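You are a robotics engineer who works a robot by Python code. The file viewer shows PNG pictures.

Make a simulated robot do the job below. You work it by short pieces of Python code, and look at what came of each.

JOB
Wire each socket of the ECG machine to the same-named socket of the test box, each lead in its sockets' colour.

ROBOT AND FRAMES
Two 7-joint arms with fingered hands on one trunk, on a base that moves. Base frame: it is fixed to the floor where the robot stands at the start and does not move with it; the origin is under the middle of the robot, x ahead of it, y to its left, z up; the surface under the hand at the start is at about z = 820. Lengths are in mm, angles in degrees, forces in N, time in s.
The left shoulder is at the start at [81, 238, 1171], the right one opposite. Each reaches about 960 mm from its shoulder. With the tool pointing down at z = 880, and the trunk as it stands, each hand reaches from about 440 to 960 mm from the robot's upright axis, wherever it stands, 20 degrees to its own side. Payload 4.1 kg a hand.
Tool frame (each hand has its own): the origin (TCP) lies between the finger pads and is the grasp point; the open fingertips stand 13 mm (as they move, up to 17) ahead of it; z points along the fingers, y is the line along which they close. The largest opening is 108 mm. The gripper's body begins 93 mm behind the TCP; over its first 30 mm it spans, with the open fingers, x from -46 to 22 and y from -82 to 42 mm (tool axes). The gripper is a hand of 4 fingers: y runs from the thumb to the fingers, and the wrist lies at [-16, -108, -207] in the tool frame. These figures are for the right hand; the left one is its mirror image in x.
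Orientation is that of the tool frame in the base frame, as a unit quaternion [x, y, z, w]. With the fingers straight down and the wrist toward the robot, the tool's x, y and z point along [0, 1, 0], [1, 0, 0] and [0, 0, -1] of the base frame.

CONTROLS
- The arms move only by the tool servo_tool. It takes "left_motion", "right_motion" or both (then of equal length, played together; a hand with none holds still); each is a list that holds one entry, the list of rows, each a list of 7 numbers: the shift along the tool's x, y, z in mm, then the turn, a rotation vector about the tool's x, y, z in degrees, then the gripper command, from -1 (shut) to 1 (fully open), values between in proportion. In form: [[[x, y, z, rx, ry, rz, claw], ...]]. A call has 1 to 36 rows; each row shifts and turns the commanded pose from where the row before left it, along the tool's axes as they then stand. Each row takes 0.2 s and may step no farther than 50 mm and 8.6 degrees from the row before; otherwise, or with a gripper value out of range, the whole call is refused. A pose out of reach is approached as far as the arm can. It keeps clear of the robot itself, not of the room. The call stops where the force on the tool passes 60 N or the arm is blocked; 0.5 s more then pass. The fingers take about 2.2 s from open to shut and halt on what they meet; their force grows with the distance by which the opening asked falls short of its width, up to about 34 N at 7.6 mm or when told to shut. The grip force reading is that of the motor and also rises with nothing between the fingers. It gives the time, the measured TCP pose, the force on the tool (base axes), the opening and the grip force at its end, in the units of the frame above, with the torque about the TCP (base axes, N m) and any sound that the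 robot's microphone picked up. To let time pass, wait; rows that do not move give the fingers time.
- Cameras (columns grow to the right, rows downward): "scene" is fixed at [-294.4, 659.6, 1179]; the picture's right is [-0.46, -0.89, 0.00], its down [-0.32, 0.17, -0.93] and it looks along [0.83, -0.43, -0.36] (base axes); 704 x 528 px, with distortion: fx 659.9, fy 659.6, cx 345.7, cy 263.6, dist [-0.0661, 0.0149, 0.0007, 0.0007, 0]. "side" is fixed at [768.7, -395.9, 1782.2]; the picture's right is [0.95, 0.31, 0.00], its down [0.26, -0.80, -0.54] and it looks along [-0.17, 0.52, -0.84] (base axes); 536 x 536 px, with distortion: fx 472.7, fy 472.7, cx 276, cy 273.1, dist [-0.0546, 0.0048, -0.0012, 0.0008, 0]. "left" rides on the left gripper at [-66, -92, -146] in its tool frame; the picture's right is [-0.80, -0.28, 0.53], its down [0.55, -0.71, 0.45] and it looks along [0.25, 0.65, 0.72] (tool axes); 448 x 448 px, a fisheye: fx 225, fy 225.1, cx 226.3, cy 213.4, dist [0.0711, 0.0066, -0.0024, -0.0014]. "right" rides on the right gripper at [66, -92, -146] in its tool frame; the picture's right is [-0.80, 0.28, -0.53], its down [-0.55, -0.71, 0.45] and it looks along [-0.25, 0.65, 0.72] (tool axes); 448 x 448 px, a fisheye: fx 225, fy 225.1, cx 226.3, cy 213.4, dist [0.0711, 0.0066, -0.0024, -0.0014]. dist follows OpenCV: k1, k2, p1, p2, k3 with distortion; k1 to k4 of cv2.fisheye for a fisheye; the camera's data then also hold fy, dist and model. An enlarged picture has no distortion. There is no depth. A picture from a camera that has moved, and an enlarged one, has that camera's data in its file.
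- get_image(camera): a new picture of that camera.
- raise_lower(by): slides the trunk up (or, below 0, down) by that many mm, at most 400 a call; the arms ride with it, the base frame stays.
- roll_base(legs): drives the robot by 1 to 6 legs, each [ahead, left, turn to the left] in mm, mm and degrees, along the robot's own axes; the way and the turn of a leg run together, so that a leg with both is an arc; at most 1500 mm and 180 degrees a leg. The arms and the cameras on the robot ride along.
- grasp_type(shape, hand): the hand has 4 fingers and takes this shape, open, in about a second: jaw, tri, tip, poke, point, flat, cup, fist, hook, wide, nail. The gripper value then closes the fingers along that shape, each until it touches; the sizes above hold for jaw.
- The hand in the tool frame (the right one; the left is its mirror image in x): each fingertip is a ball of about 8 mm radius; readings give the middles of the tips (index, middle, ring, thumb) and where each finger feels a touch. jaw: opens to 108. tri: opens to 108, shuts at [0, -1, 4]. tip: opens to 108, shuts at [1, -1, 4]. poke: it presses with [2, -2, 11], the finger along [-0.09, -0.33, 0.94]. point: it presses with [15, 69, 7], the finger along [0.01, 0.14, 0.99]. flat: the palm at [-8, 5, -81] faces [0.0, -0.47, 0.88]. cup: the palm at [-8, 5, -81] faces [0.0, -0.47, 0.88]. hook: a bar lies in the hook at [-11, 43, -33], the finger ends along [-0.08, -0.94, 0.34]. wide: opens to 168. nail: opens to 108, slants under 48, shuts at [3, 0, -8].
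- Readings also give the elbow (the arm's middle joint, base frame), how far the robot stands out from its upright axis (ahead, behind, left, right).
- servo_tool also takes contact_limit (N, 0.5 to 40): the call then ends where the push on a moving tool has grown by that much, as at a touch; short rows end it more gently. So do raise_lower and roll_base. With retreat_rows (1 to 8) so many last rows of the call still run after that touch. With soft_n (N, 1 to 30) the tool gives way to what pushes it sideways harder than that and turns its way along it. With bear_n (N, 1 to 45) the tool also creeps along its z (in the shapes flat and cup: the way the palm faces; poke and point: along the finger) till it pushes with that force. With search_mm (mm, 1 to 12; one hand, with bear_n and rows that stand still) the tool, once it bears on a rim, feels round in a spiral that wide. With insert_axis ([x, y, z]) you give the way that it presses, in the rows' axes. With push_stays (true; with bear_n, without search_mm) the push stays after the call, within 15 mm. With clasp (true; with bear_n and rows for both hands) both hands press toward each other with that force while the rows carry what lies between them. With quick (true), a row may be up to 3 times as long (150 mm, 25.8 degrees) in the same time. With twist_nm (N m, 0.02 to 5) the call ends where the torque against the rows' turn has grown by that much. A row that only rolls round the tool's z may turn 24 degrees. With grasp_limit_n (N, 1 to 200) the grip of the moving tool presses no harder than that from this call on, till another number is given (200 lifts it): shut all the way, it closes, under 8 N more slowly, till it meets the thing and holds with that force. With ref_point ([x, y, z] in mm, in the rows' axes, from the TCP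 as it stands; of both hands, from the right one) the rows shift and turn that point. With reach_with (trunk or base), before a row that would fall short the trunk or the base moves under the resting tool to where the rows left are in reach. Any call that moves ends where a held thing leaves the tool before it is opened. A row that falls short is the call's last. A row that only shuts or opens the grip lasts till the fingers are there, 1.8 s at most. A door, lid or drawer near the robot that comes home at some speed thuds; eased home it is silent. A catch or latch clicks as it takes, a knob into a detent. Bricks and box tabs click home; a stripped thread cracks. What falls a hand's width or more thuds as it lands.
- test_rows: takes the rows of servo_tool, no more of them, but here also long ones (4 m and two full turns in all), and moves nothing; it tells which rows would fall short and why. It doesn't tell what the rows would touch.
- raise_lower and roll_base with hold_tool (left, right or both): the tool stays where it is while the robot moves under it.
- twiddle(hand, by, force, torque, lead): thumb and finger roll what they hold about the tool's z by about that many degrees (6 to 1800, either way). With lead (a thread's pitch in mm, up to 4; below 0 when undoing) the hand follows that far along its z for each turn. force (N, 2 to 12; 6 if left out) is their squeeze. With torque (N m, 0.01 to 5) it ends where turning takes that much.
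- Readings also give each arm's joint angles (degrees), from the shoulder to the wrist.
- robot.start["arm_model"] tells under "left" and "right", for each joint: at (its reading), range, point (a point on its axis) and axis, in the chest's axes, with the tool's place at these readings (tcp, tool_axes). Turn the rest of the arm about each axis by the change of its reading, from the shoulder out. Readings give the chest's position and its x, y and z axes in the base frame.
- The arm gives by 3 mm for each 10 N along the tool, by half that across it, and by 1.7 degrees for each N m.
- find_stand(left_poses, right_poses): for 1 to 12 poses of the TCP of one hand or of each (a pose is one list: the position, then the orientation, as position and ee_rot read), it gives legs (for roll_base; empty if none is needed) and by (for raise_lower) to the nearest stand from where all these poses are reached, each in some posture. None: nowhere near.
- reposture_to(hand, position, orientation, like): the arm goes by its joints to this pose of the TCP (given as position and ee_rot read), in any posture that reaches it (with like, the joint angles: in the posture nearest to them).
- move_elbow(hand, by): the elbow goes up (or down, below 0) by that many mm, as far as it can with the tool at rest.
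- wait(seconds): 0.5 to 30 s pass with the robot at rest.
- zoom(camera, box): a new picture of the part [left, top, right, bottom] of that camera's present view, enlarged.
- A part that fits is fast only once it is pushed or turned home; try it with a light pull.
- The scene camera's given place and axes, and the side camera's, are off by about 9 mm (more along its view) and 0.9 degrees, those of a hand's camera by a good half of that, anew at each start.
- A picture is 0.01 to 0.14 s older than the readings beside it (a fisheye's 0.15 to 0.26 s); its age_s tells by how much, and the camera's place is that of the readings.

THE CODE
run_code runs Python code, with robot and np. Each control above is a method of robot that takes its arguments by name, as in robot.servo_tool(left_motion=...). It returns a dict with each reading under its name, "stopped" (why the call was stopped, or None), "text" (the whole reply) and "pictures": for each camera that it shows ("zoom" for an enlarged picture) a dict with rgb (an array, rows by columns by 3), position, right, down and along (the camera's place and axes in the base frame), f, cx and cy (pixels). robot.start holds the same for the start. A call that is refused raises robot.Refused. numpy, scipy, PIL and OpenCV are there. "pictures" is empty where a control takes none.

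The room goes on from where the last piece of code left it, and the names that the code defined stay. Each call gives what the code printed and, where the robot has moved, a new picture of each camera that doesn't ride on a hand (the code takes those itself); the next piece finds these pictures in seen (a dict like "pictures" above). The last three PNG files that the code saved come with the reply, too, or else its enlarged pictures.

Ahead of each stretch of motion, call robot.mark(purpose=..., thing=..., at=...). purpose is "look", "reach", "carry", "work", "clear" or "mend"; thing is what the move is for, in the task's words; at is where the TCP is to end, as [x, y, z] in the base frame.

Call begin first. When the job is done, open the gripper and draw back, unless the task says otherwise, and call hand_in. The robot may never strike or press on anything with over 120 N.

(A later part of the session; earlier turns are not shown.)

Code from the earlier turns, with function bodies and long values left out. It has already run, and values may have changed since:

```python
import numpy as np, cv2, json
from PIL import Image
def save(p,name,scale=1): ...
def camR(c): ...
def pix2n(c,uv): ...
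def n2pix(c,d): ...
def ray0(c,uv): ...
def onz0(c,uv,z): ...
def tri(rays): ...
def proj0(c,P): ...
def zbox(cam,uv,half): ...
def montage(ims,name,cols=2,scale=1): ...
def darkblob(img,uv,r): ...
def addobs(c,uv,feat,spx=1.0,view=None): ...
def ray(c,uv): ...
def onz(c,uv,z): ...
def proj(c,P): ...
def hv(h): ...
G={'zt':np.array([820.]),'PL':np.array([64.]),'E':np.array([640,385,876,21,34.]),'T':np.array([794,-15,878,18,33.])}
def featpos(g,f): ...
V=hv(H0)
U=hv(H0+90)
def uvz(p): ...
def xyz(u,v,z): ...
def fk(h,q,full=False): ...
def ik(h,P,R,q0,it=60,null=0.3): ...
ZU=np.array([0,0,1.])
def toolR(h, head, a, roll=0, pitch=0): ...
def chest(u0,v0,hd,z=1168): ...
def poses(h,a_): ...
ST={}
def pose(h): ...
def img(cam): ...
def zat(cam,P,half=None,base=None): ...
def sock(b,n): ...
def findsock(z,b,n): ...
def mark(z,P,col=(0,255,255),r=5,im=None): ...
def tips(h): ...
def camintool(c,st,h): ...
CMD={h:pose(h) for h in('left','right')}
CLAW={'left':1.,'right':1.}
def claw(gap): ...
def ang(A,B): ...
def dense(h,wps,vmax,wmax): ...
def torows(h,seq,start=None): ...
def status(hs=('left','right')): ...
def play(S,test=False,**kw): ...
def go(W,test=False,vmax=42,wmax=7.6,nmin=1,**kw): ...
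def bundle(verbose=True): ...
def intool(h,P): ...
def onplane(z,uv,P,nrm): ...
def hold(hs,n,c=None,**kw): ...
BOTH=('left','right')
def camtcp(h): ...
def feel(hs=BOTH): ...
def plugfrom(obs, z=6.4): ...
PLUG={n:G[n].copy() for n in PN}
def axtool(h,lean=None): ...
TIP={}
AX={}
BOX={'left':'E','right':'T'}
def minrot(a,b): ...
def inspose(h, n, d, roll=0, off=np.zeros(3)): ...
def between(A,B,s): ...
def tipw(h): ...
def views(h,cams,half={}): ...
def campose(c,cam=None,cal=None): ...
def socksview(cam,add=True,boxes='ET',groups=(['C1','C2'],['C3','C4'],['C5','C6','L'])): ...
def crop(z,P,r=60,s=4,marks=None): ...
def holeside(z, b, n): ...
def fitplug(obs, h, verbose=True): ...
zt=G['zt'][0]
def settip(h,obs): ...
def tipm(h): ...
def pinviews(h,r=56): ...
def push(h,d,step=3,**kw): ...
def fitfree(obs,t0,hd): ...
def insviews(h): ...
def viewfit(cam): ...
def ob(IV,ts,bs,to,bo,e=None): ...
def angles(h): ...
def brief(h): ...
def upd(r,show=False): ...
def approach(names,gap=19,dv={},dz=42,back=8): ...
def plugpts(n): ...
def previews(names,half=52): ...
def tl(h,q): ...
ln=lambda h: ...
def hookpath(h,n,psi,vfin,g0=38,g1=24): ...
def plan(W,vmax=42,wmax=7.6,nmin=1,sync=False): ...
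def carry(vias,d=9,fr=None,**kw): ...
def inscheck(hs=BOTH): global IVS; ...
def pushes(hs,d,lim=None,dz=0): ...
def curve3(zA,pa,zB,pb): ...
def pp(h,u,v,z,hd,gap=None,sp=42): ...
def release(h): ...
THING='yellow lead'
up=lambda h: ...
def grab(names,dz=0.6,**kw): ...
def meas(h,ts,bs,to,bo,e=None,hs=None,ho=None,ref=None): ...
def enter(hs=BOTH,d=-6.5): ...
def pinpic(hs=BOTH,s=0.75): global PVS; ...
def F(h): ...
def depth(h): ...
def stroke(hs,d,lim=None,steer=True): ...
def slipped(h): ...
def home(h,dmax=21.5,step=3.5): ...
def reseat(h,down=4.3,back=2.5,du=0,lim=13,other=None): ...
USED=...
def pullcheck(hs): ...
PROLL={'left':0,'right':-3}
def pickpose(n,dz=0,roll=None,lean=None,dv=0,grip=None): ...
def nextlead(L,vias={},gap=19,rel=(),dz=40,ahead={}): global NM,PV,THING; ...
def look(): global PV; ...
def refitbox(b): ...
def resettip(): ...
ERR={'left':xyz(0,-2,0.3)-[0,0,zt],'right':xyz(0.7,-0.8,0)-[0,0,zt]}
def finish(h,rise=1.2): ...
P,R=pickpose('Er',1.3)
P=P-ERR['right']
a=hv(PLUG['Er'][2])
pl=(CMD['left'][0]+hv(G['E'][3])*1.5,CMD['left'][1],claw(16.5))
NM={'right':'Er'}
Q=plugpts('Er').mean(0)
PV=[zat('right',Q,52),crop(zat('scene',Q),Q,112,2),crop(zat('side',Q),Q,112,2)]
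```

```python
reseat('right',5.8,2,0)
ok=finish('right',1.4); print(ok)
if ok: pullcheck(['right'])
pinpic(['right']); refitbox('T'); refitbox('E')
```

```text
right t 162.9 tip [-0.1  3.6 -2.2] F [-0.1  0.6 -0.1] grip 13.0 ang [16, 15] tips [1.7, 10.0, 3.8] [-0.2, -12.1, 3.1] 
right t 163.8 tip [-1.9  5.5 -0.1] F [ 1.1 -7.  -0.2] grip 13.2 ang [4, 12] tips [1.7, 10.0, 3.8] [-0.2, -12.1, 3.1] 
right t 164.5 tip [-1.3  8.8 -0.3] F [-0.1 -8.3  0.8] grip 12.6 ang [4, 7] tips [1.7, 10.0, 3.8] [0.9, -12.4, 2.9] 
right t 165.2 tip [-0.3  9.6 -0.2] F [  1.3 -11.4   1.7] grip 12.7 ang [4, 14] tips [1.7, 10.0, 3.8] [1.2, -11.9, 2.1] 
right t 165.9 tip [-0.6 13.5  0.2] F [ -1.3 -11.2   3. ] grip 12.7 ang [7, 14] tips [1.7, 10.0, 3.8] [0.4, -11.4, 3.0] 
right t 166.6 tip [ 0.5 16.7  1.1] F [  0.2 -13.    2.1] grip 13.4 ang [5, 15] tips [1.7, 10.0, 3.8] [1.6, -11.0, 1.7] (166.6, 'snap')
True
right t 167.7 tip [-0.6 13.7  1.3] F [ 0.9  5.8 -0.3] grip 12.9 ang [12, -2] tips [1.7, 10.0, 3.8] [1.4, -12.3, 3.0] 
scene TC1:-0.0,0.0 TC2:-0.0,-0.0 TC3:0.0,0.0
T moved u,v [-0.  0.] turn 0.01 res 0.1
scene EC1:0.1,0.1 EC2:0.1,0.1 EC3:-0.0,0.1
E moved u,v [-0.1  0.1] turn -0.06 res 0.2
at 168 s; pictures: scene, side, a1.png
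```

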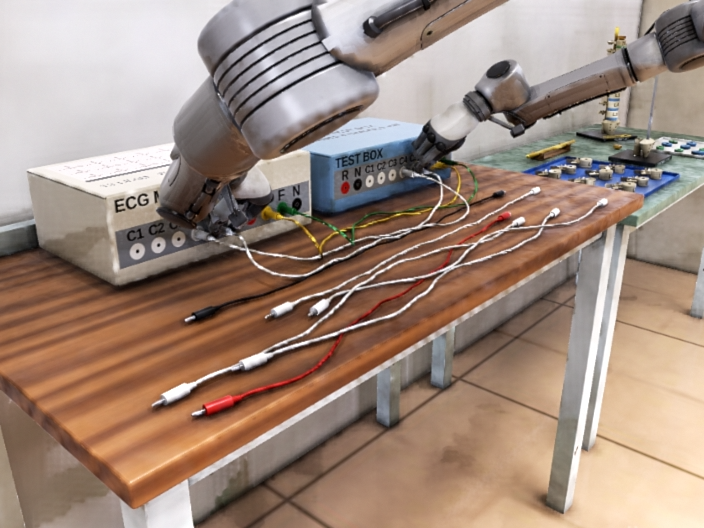

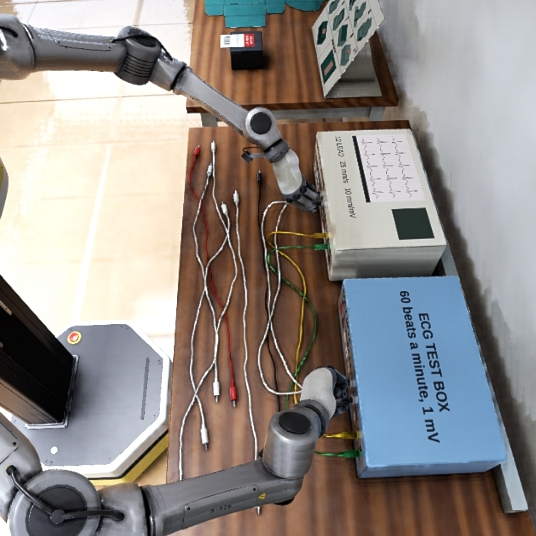

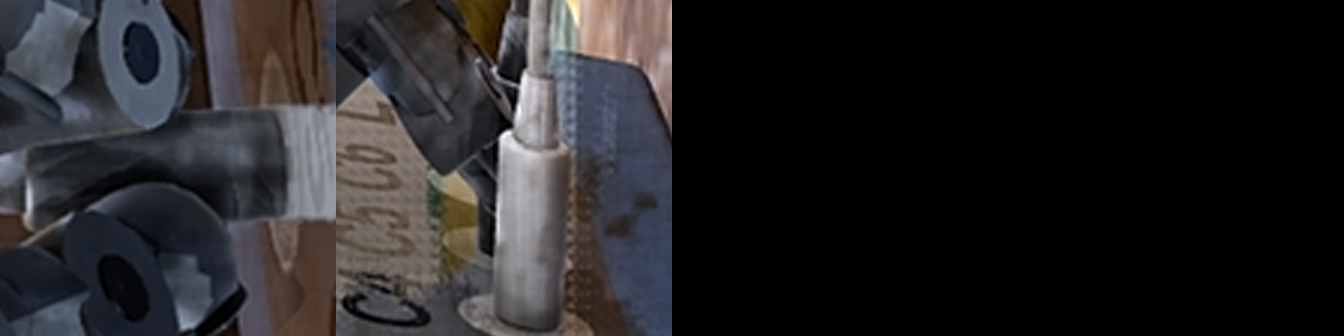

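```python
def topview(name='a1.png',u=(-650,480),v=(370,760),s=1.25,z=4):
    c=img('side'); uu,vv=np.meshgrid(np.arange(u[1],u[0],-1/s),np.arange(v[1],v[0],-1/s))
    P=uu[...,None]*U+vv[...,None]*V+np.array([0,0,zt+z]); out=np.zeros(P.shape[:2]+(3,),np.uint8)
    for box in([150,110,370,330],[150,316,370,536]):
        zz=robot.zoom(camera='side',box=box)['pictures']['zoom']; zz['cam']='side'
        m=proj(zz,P).astype(np.float32).reshape(*P.shape[:2],2); H,W=zz['rgb'].shape[:2]
        ok=(m[...,0]>0)&(m[...,0]<W-1)&(m[...,1]>0)&(m[...,1]<H-1)
        out[ok]=cv2.remap(zz['rgb'],m[...,0],m[...,1],cv2.INTER_CUBIC)[ok]
    for x in range(-600,500,100): cv2.putText(out,str(x),(int((u[1]-x)*s)-12,out.shape[0]-4),0,0.4,(0,255,255),1); cv2.line(out,(int((u[1]-x)*s),out.shape[0]-24),(int((u[1]-x)*s),out.shape[0]-16),(0,255,255),1)
    for y in range(400,760,50): cv2.putText(out,str(y),(2,int((v[1]-y)*s)+4),0,0.4,(0,255,255),1)
    Image.fromarray(out).save(name)
topview()
montage([zat('scene',xyz(120,600,10),90),zat('scene',xyz(-280,600,10),75)],'a2.png',2)
```

```text
at 168 s; pictures: a1.png, a2.png
```

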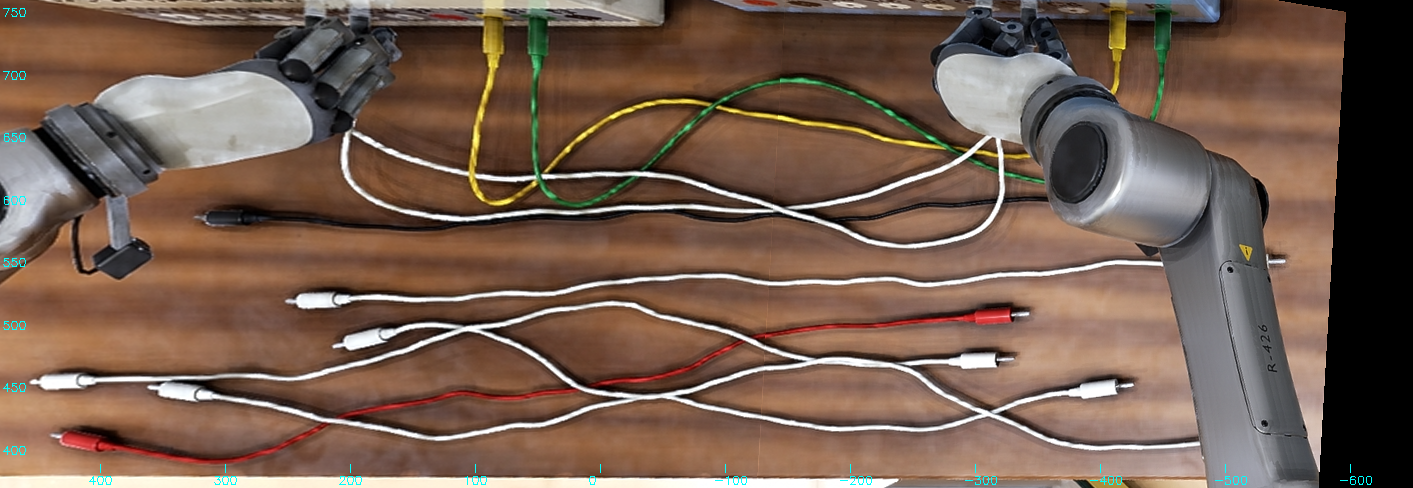

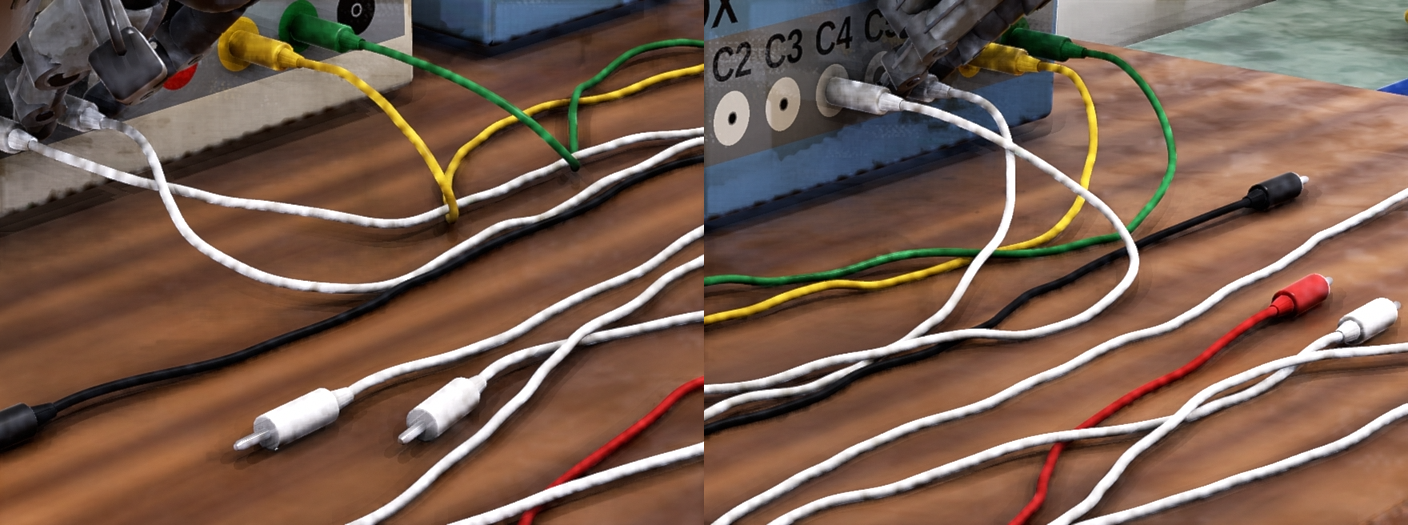

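```python
nextlead('N',rel=['right'],vias={'left':(225,645,112),'right':(-400,650,112)})
```

```text
left uvz [288.6 586.4  52.8] err [-1.4  0.1  2.2] rot [ 0.2  0.2 -0.2] F [-0.   0.1 -0.8] gap 17.3 grip 0.0 q [  68   55 -117  107   17  -82   89] elbow [390. 362. 446.]
right uvz [-441.1  592.6   51.1] err [ 0.7 -0.6  0.5] rot [-0.   0.1  0. ] F [ 0.  -0.6 -0.1] gap 18.8 grip 0.1 q [  70   52 -121  106   17  -82   93] elbow [-545.  377.  450.]
at 174 s; pictures: scene, side, a1.png
```

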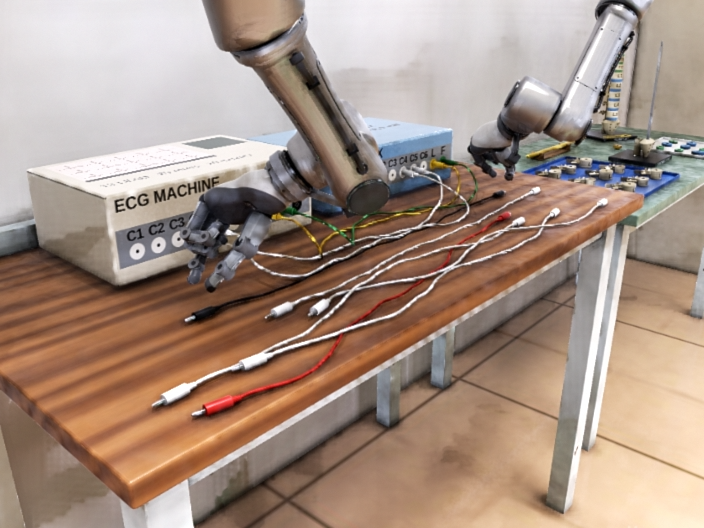

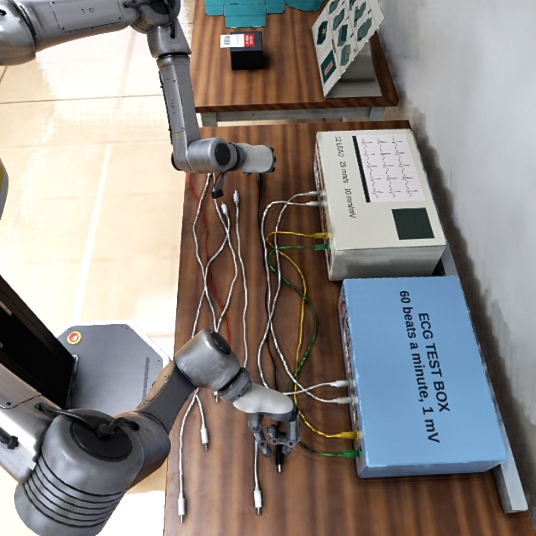

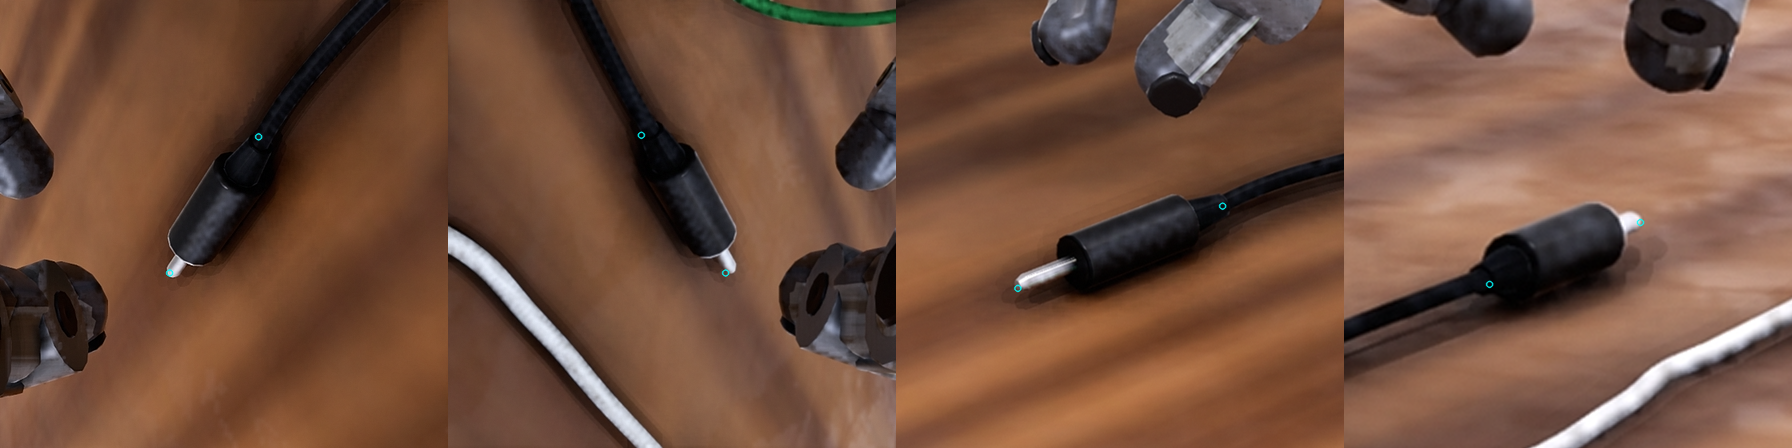

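```python
PLUG['Nr'][:2]+=(V*1.3)[:2]
def seterr():
    for h in BOTH:
        e=(camtcp(h)+pose(h)[0])/2-CMD[h][0]; e[2]=0.5 if h=='left' else 0; ERR[h]=e
    print('ERR',[(np.array([U,V,ZU])@ERR[h]).round(1).tolist() for h in BOTH])
def resettip():
    TIP['left']=np.array([17.,-0.8,25.4]); AX['left']=np.array([.73,-.005,.68]); TIP['right']=np.array([-18.6,-2.8,26.8]); AX['right']=np.array([-.76,-.065,.647])
    for h in BOTH: AX[h]/=np.linalg.norm(AX[h])
seterr(); resettip(); CUR={'left':'N','right':'N'}
if grab(NM,dz=1.1):
    r=carry({'left':[(268,575,55,0.08),(130,540,125,0.45),(0,605,105,0.85),(-17,680,63,1)],
         'right':[(-422,565,42,0.08),(-300,520,95,0.45),(-202,600,100,0.85),(-188,688,63,1)]})
    if not r.get('stopped'): inscheck()
```

```text
ERR [[0.1, -0.7, 0.5], [0.5, -1.0, 0.0]]
down [('left', [-0.6, 0.3, -0.3], [-1.6, -0.9, 0.9]), ('right', [0.3, -0.7, 6.7], [0.8, 0.3, 0.8])]
up [('left', 3.1, [18, 26], [-0.6, 10.0, 5.6], [-0.5, -12.5, 2.4]), ('right', 3.1, [7, 28], [2.2, 8.0, 5.9], [-0.3, -14.4, 4.7])]
left uvz [-20.5 698.6  59. ] err [-2.1 -0.9  1.6] rot [-0.   0.4  0.1] F [-0.3 -0.2  0. ] gap 5.7 grip 3.1 q [ 64  41 -99  76 -44  -4  70] elbow [322. 396. 393.]
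right uvz [-184.3  706.8   58.4] err [ 0.9 -1.3 -0.3] rot [-0.2  0.2 -0.4] F [-0.2  0.6 -0.4] gap 0.1 grip 2.8 q [ 58  43 -89  72 -44   7  64] elbow [-513.  372.  370.]
[[16, 13], [17, 25]]
right 
left
at 183 s; pictures: scene, side, a1.png
```

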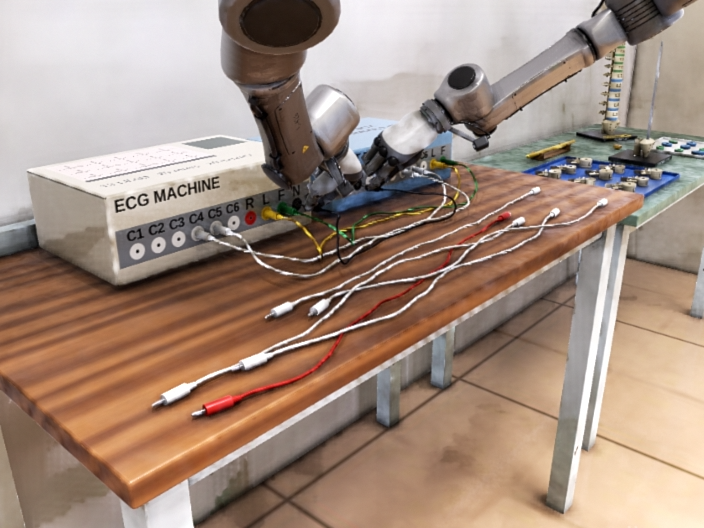

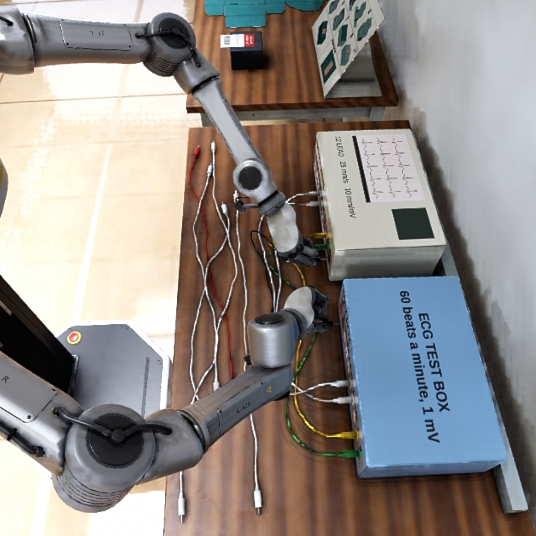

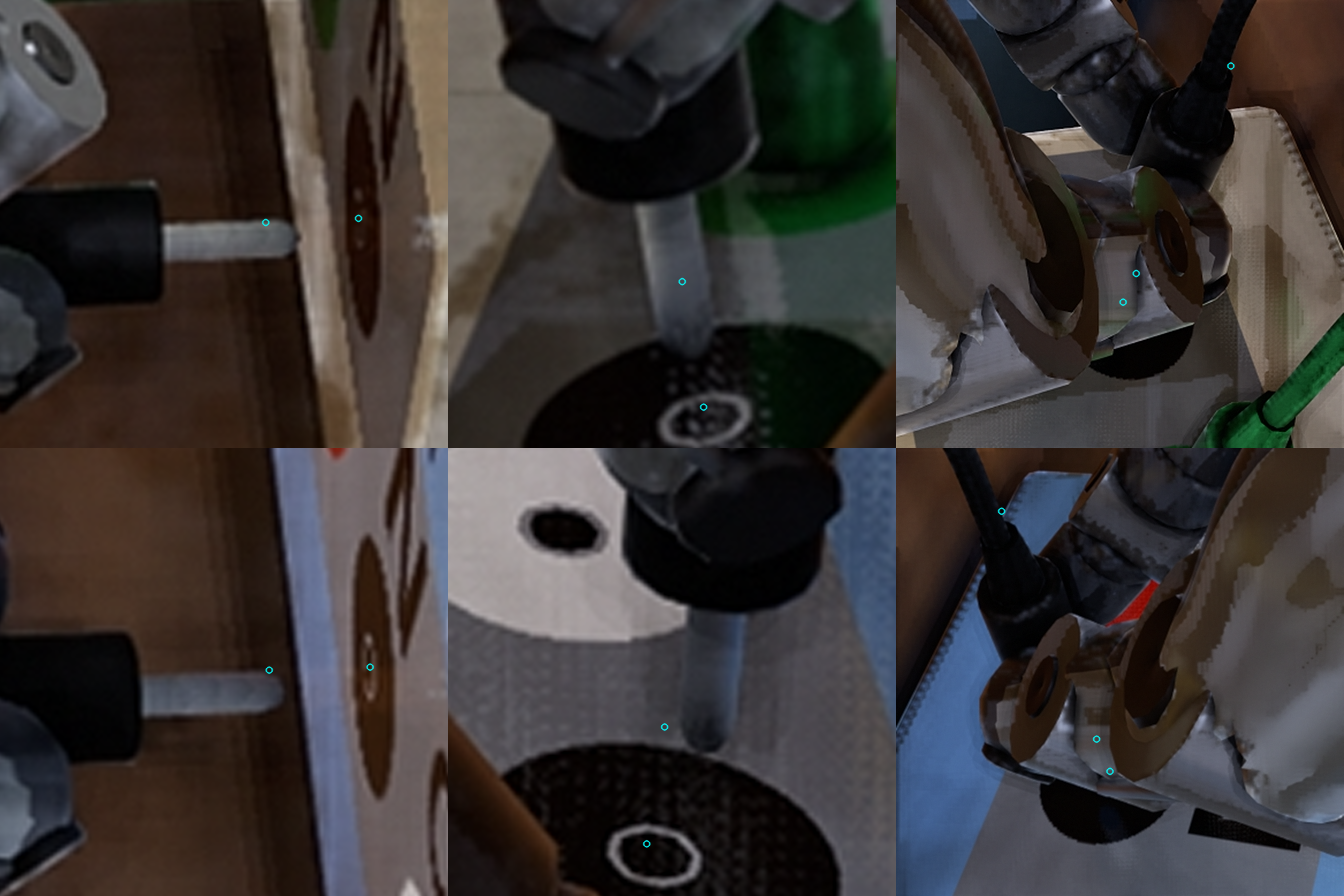

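```python
meas('left',(298,239),(156,242),(238,354),(212,152),(321,68),hs=(362,218),ho=(258,419))
meas('right',(284,242),(138,249),(258,301),(274,112),(92,82),hs=(371,219),ho=(206,407))
enter(d=-6.5); pinpic()
```

```text
left tip-plan uvz [-2.4  2.7  0.3] yaw,pitch [-0.9 -0.9] res 0.7
  tip to hole uvz [-2.3 -6.3  0.3]
  TIP [19.2  1.6 27.1] AX [72.1  1.  69.3]
right tip-plan uvz [-0.9  1.6 -2.4] yaw,pitch [ 1.8 -1.9] res 1.3
  tip to hole uvz [-0.7 -7.4 -2.4]
  TIP [-18.3  -3.8  29.6] AX [-74.   -3.4  67.2]
left t 184.2 tip [-1.6  4.   0.9] F [ 0.9 -1.8 -0.3] grip 2.3 ang [14, 22] tips [-0.6, 10.0, 5.6] [-0.5, -12.5, 2.4] 
right t 184.2 tip [ 0.6  5.4 -1.7] F [ 0.  -2.9 -0.2] grip 5.0 ang [33, 33] tips [1.1, 7.1, 5.4] [-0.3, -13.3, 4.4]
at 184 s; pictures: scene, side, a1.png
```

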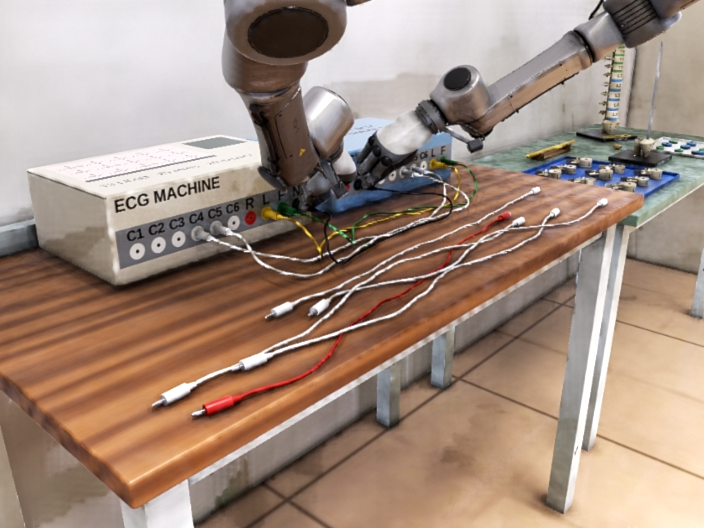

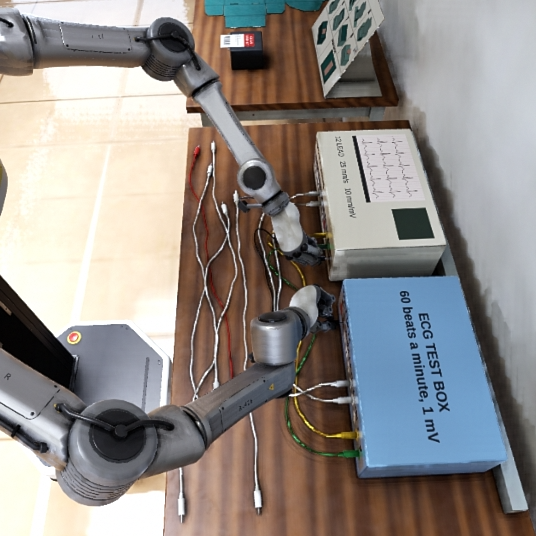

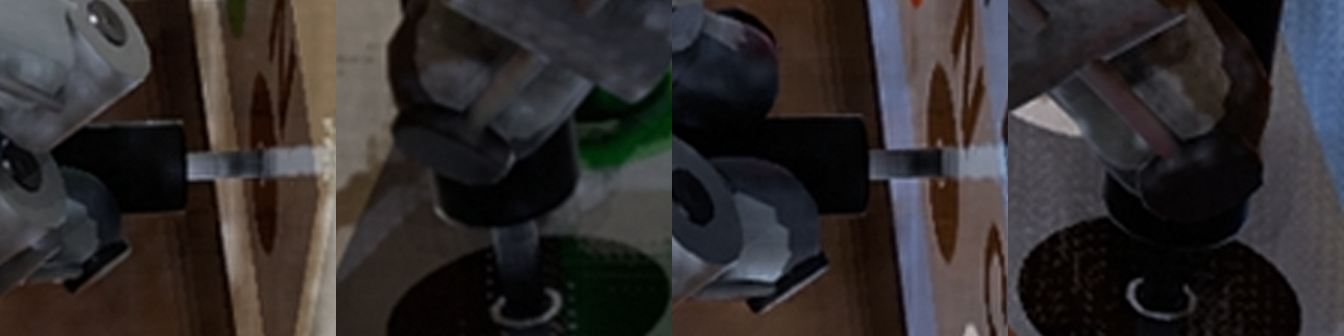

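```python
def reseat2(hs,downs,back=2,lim=13):
    S={};Q={}
    for h,down in zip(hs,downs):
        n=hv(G[BOX[h]][3]); p,R=CMD[h]; q=p-n*back-ZU*down; Q[h]=q
        S[h]=[(p,R,claw(16))]*2+[((p+q)/2,R,claw(16)),(q,R,claw(16))]; TIP[h]=TIP[h]+R.T@(ZU*down)
    play(S); play({h:[(Q[h],CMD[h][1],-1)]*3 for h in hs},grasp_limit_n=lim)
    for h in hs: brief(h)
def downfor(h):
    an=angles(h); a=np.clip(np.mean(an) if None not in an else 27,12,30); return float(11.3*np.sin(np.radians(a))+1.0)
r=stroke(['left'],2.2,6.5)
pinpic(['left'])
```

```text
left t 184.9 tip [-0.7  7.4  1.8] F [ 0.3 -2.7 -0.3] grip 6.8 ang [14, 13] tips [-1.3, 10.1, 4.2] [-0.6, -11.1, 4.0]
at 185 s; pictures: scene, side, a1.png
```

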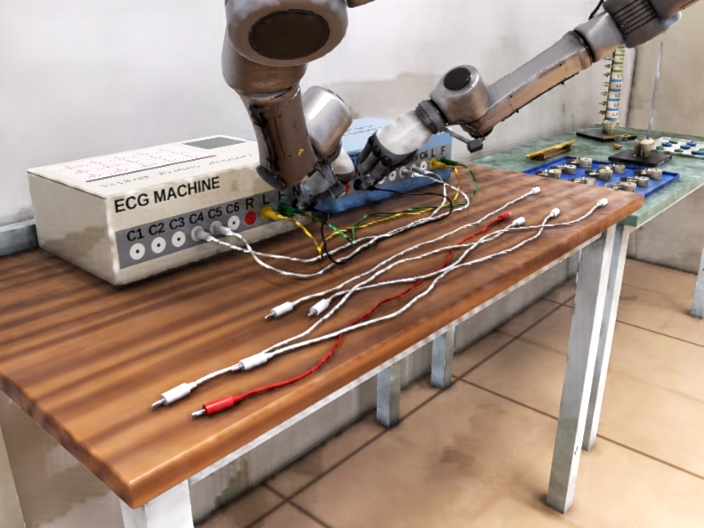

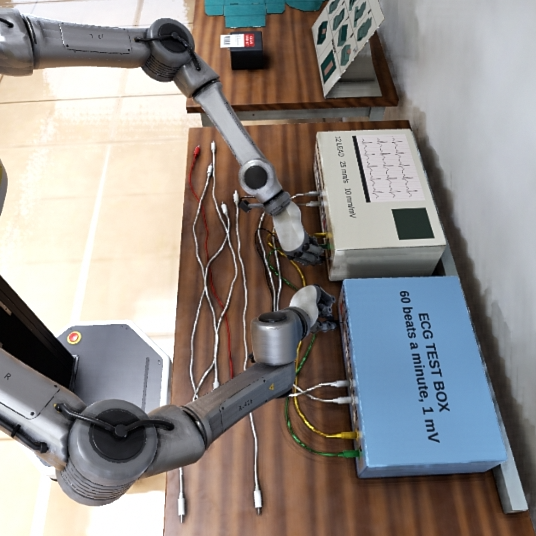

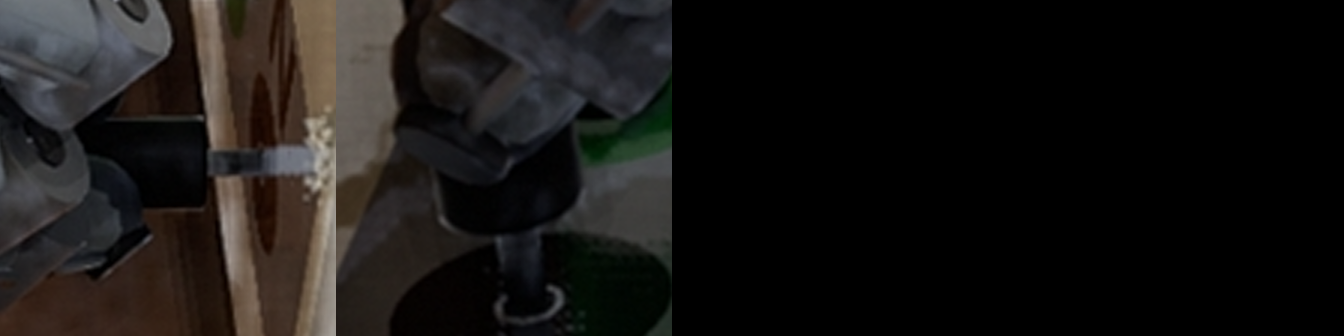

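```python
reseat2(['right'],[6.0])
r=stroke(['left'],6,12); okl=bool(r.get('heard')) or home('left',23,3)
okr=finish('right',1.4); print(okl,okr)
hs=[h for h,o in zip(BOTH,(okl,okr)) if o]
for h in hs: USED.add((BOX[h],CUR[h]))
if hs: pullcheck(hs)
pinpic()
```

```text
right t 189.5 tip [ 0.1  4.8 -2.7] F [-2.1  1.   0.7] grip 12.8 ang [-5, 10] tips [2.0, 9.9, 4.2] [0.4, -13.7, 2.6] 
left t 190.4 tip [-1.  12.2  3.5] F [-0.4 -2.6  3.7] grip 5.1 ang [38, 43] tips [-1.9, 6.8, 3.7] [-1.1, -10.4, 2.4] 
left t 191.1 tip [-1.2 14.9  4.9] F [-1.7 -4.5  3.1] grip 5.3 ang [52, 44] tips [-0.7, 7.5, 3.6] [-1.5, -9.7, 1.8] 
right t 192.0 tip [ 0.8  6.8 -0.8] F [-1.9 -7.   0.5] grip 12.8 ang [-4, 10] tips [2.0, 10.4, 4.2] [0.3, -12.9, 3.3] 
right t 192.7 tip [-0.   8.5 -0.2] F [-1.4 -7.6  1.9] grip 13.6 ang [18, 11] tips [2.0, 9.3, 3.4] [0.3, -12.9, 3.3] 
right t 193.4 tip [-0.8 10.5  1.1] F [ -3.2 -10.7   0.7] grip 13.0 ang [9, 18] tips [2.0, 9.3, 3.4] [0.3, -12.9, 3.3] 
right t 194.1 tip [-1.7 13.3  0.2] F [-1.6 -9.7  1.4] grip 13.1 ang [6, 7] tips [2.0, 9.3, 3.4] [0.3, -12.9, 3.3] 
right t 194.9 tip [-0.6 16.7  1.5] F [ -2.  -11.4  -0.2] grip 12.0 ang [6, 9] tips [2.0, 9.3, 3.4] [0.3, -12.9, 3.3] (194.9, 'snap')
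False True
right t 196.0 tip [-2.4 14.   0.8] F [0.9 4.3 0.4] grip 13.2 ang [2, 8] tips [1.4, 9.5, 3.7] [0.3, -12.9, 3.3]
at 196 s; pictures: scene, side, a1.png
```

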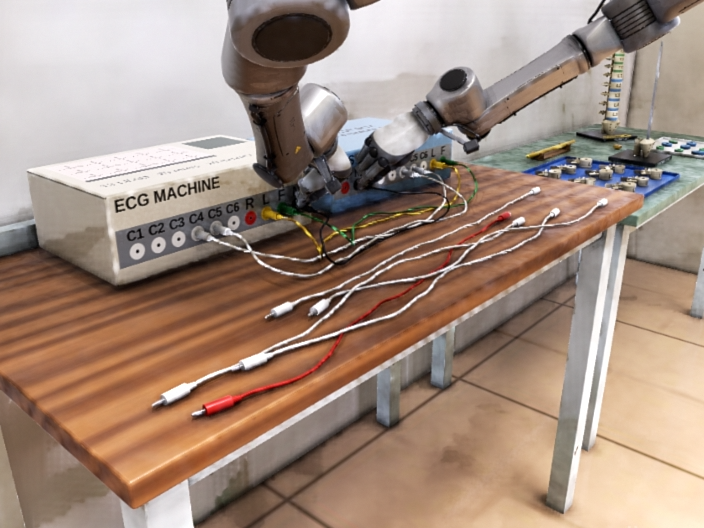

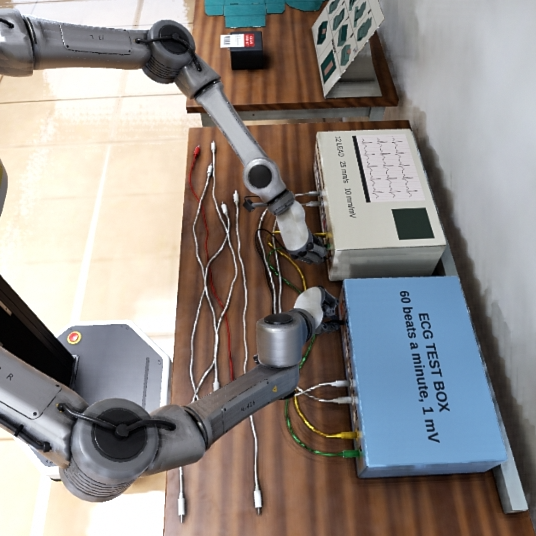

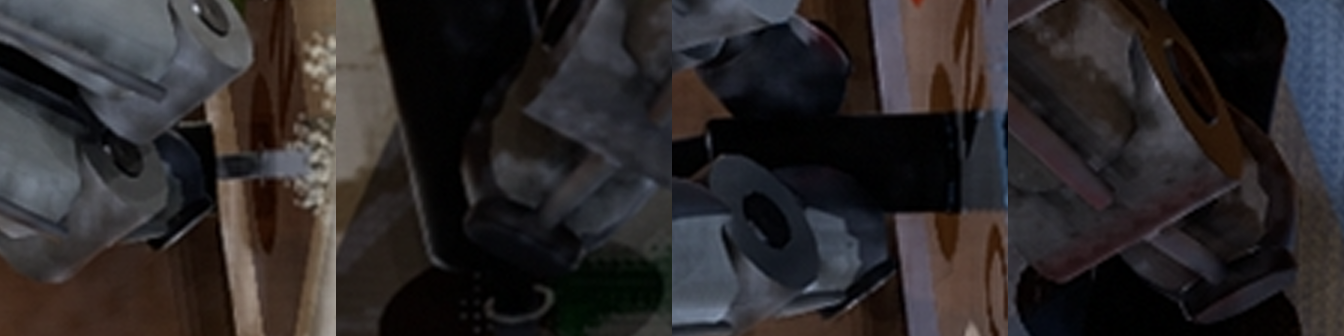

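```python
robot.mark(purpose='mend',thing=THING,at=(CMD['left'][0]-V*9-ZU*4.5).round().tolist())
reseat2(['left'],[4.6],back=9.5)
robot.mark(purpose='work',thing=THING+' into N',at=(CMD['left'][0]+V*7).round().tolist())
ok=finish('left',0.5); print(ok)
if ok: pullcheck(['left'])
pinpic(['left']); topview('a2.png')
```

```text
left t 200.5 tip [-0.4  7.9  1.8] F [-1.3  0.8 -1. ] grip 13.0 ang [12, 11] tips [-0.3, 10.2, 4.9] [0.2, -11.7, 3.3] 
left t 201.4 tip [-1.7  9.2  2.3] F [ 1.4 -6.4  0.6] grip 12.9 ang [2, 11] tips [-0.3, 10.2, 4.9] [0.2, -11.7, 3.3] 
left t 202.1 tip [-0.4 11.4 -0.4] F [  0.8 -10.1   0.9] grip 13.2 ang [-5, -3] tips [-0.3, 10.2, 4.9] [-1.0, -11.6, 3.6] 
left t 202.8 tip [-0.7 14.8  1.9] F [  1.9 -10.    1.3] grip 12.1 ang [5, 10] tips [-0.3, 10.2, 4.9] [-0.2, -12.0, 3.0] (202.8, 'snap')
True
left t 203.9 tip [-0.6 13.5  1.8] F [-0.3  2.9  1. ] grip 13.0 ang [-5, 12] tips [-0.9, 11.8, 5.1] [-0.2, -12.0, 3.0]
at 204 s; pictures: scene, side, a1.png, a2.png
```

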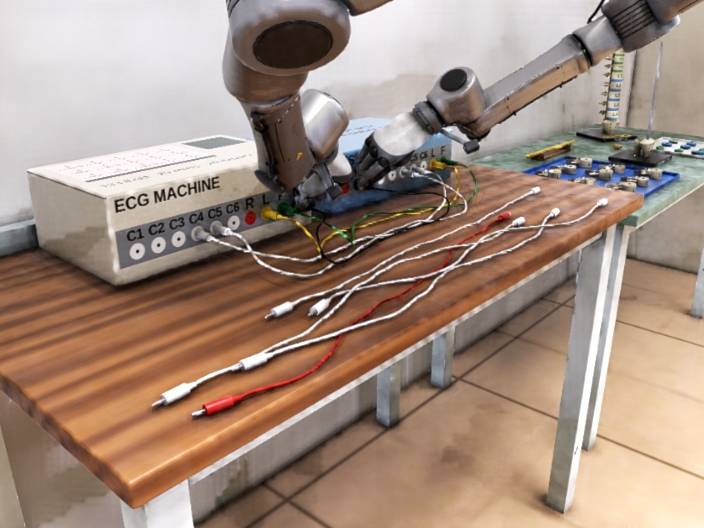

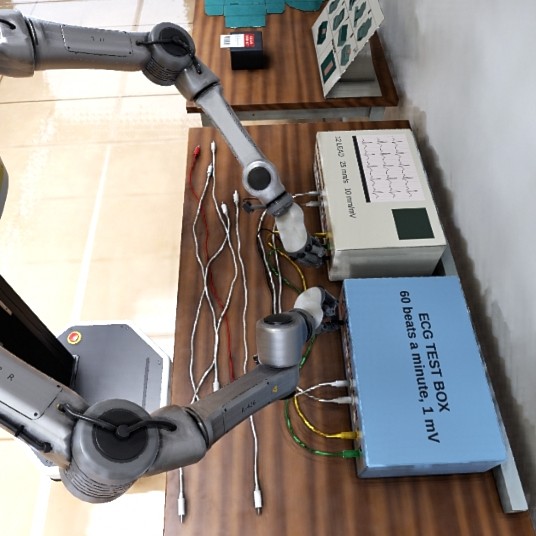

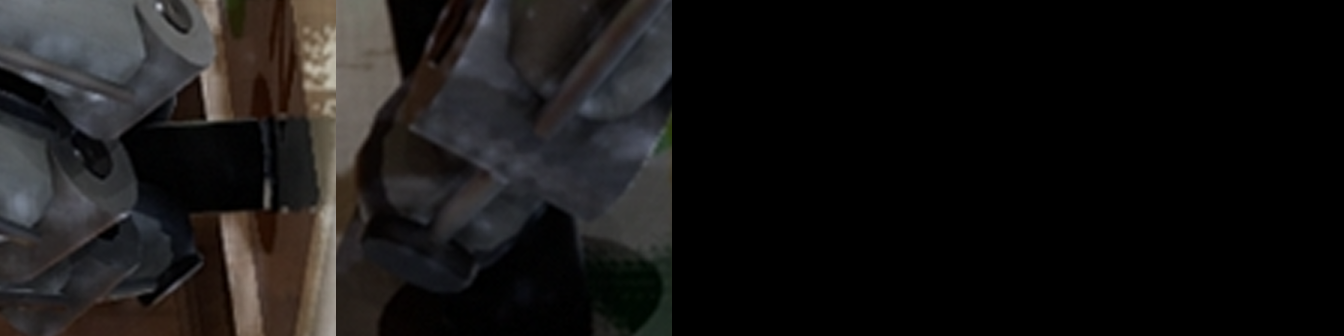

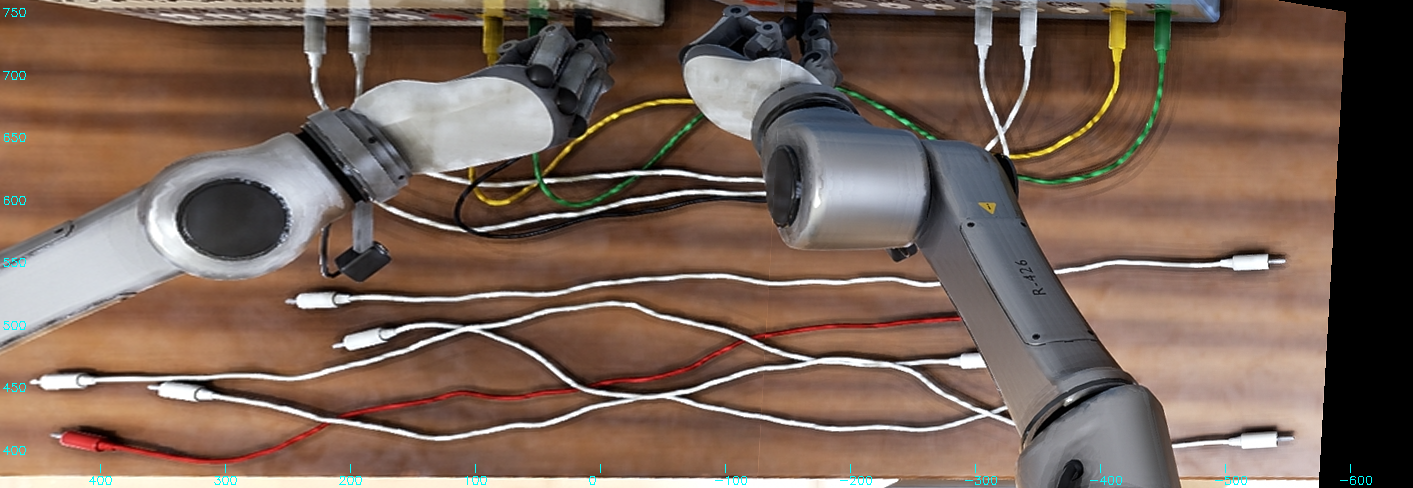

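```python
_go=go
def go(W,test=False,vmax=42,wmax=7.6,nmin=1,**kw):
    S=plan(W,vmax,wmax,nmin)
    if len(next(iter(S.values())))>8 and not test:
        t=robot.test_rows(**{h+'_motion':[torows(h,S[h])] for h in S})['text']
        if 'every row is in reach' not in t: print(t); raise RuntimeError('reach')
    return play(S,test,**kw)
refitbox('T'); refitbox('E')
nextlead('D',rel=['left','right'],vias={'left':(90,620,120),'right':(-350,625,120)})
```

```text
scene TC3:0.2,0.1 TC6:0.2,0.0
T moved u,v [0.1 0.1] turn -0.01 res 0.1
scene EC1:0.0,-0.0 EC2:0.0,-0.0 EC3:-0.1,-0.0 EC6:0.1,0.0
E moved u,v [0. 0.] turn 0.03 res 0.4
left uvz [217.7 520.1  53. ] err [ 0.6 -0.6  2.4] rot [ 0.1  0.1 -0.2] F [0.3 0.3 0.3] gap 15.6 grip 0.1 q [  68   48 -119  116   20  -97   98] elbow [354. 383. 429.]
right uvz [-515.4  550.    50.5] err [-1.1  0.2 -0.1] rot [-0.5  0.  -0.1] F [0.3 0.3 0.4] gap 18.3 grip 0.2 q [  65   62 -121  110    6  -78   92] elbow [-603.  322.  458.]
at 209 s; pictures: scene, side, a1.png
```

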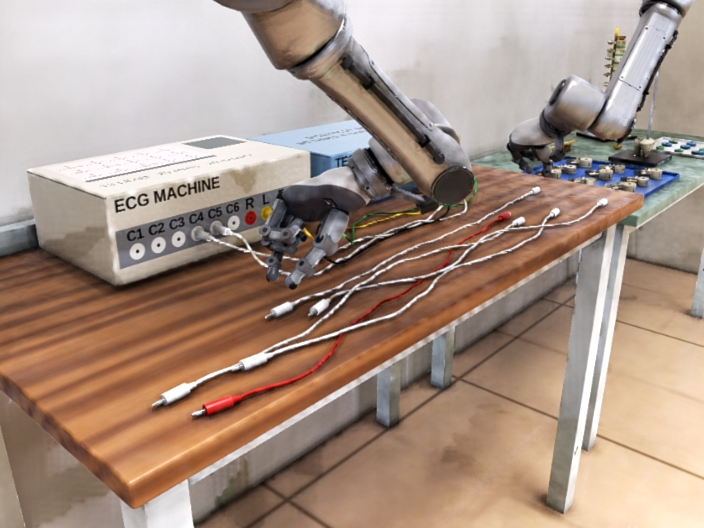

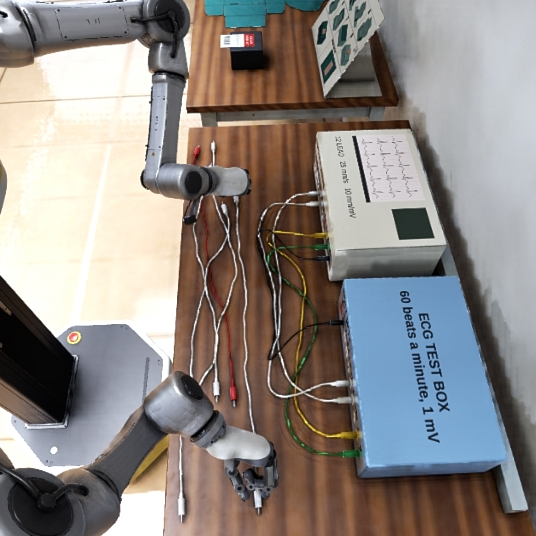

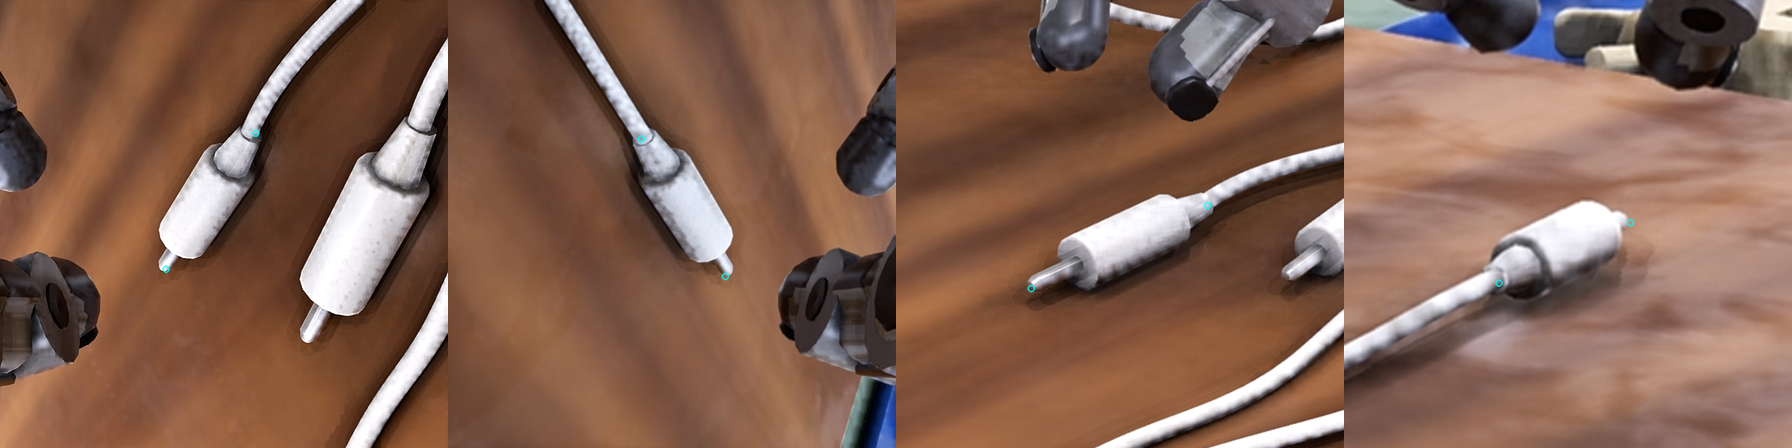

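```python
PLUG['Dr'][:2]+=(V*0.8)[:2]; PROLL['right']=-1
DZ={'left':0.3,'right':1.5}
def grab(names,dz=None,**kw):
    W={}
    for h,n in names.items():
        P,R=pickpose(n,DZ[h] if dz is None else dz,**kw); P=P-ERR[h]
        W[h]=[(P+ZU*min(14,CMD[h][0][2]-P[2]-3),R,None,14),(P,R,None,7)]
    robot.mark(purpose='reach',thing=THING,at=P.round().tolist())
    r=go(W); hs=list(names)
    print('down',[(h,F(h).round(1).tolist(),(uvz(pose(h)[0])-uvz(CMD[h][0]+ERR[h])).round(1).tolist()) for h in hs])
    r=hold(hs,3,-1,grasp_limit_n=5)
    if min(ST[h+'_grasp_force'] for h in hs)<4: r=hold(hs,2)
    robot.mark(purpose='carry',thing=THING,at=inspose(hs[0],CUR[hs[0]],9)[0].round().tolist())
    r=go({h:[(CMD[h][0]+ZU*15,CMD[h][1],None,7.5)] for h in hs})
    print('up',[(h,ST[h+'_grasp_force'],angles(h),ST[h+'_fingertips'][0],ST[h+'_fingertips'][3]) for h in hs])
    for h in hs:
        T=ST.get(h+'_touch')
        if T and T[0] and T[3]: TIP[h]=TIP[h]+[0,np.clip((T[0][1]+T[3][1])/2+(1.0 if h=='left' else 0.7),-4,4)*0.7,0]
    return not r.get('stopped') and all(None not in angles(h) and np.mean(angles(h))<32 for h in hs)
seterr(); resettip(); CUR={'left':'C6','right':'C6'}
if grab(NM):
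    r=carry({'left':[(205,528,50,0.08),(160,575,95,0.45),(122,640,85,0.85),(119,680,63,1)],
         'right':[(-497,555,50,0.08),(-430,590,95,0.45),(-393,645,85,0.85),(-390,684,63,1)]})
    if not r.get('stopped'): inscheck()
```

```text
ERR [[1.3, -0.9, 0.5], [-0.3, -0.8, 0.0]]
down [('left', [0.9, 0.0, 2.3], [-2.5, 0.2, 1.7]), ('right', [-0.2, -0.6, 2.6], [-0.2, -0.2, 0.8])]
up [('left', 2.7, [12, 29], [-0.8, 11.1, 5.8], [0.0, -11.9, 4.0]), ('right', 3.3, [22, 22], [1.1, 6.3, 4.5], [-0.5, -15.2, 5.5])]
left uvz [118.8 697.8  58.1] err [ 1.  -2.1  0.7] rot [-0.2  0.  -0.2] F [ 0.2  0.2 -0.2] gap 3.2 grip 2.6 q [ 42  50 -66  73 -59  18  62] elbow [402. 302. 333.]
right uvz [-384.5  701.6   57.3] err [ 2.2 -1.4 -1.4] rot [-0.3  0.4  0.1] F [-0.1 -0.3 -0.7] gap 0.0 grip 2.8 q [ 35  51 -52  63 -54  35  48] elbow [-582.  270.  313.]
[[17, 26], [27, 30]]
right 
left TC3:2.4,0.5
at 218 s; pictures: scene, side, a1.png
```

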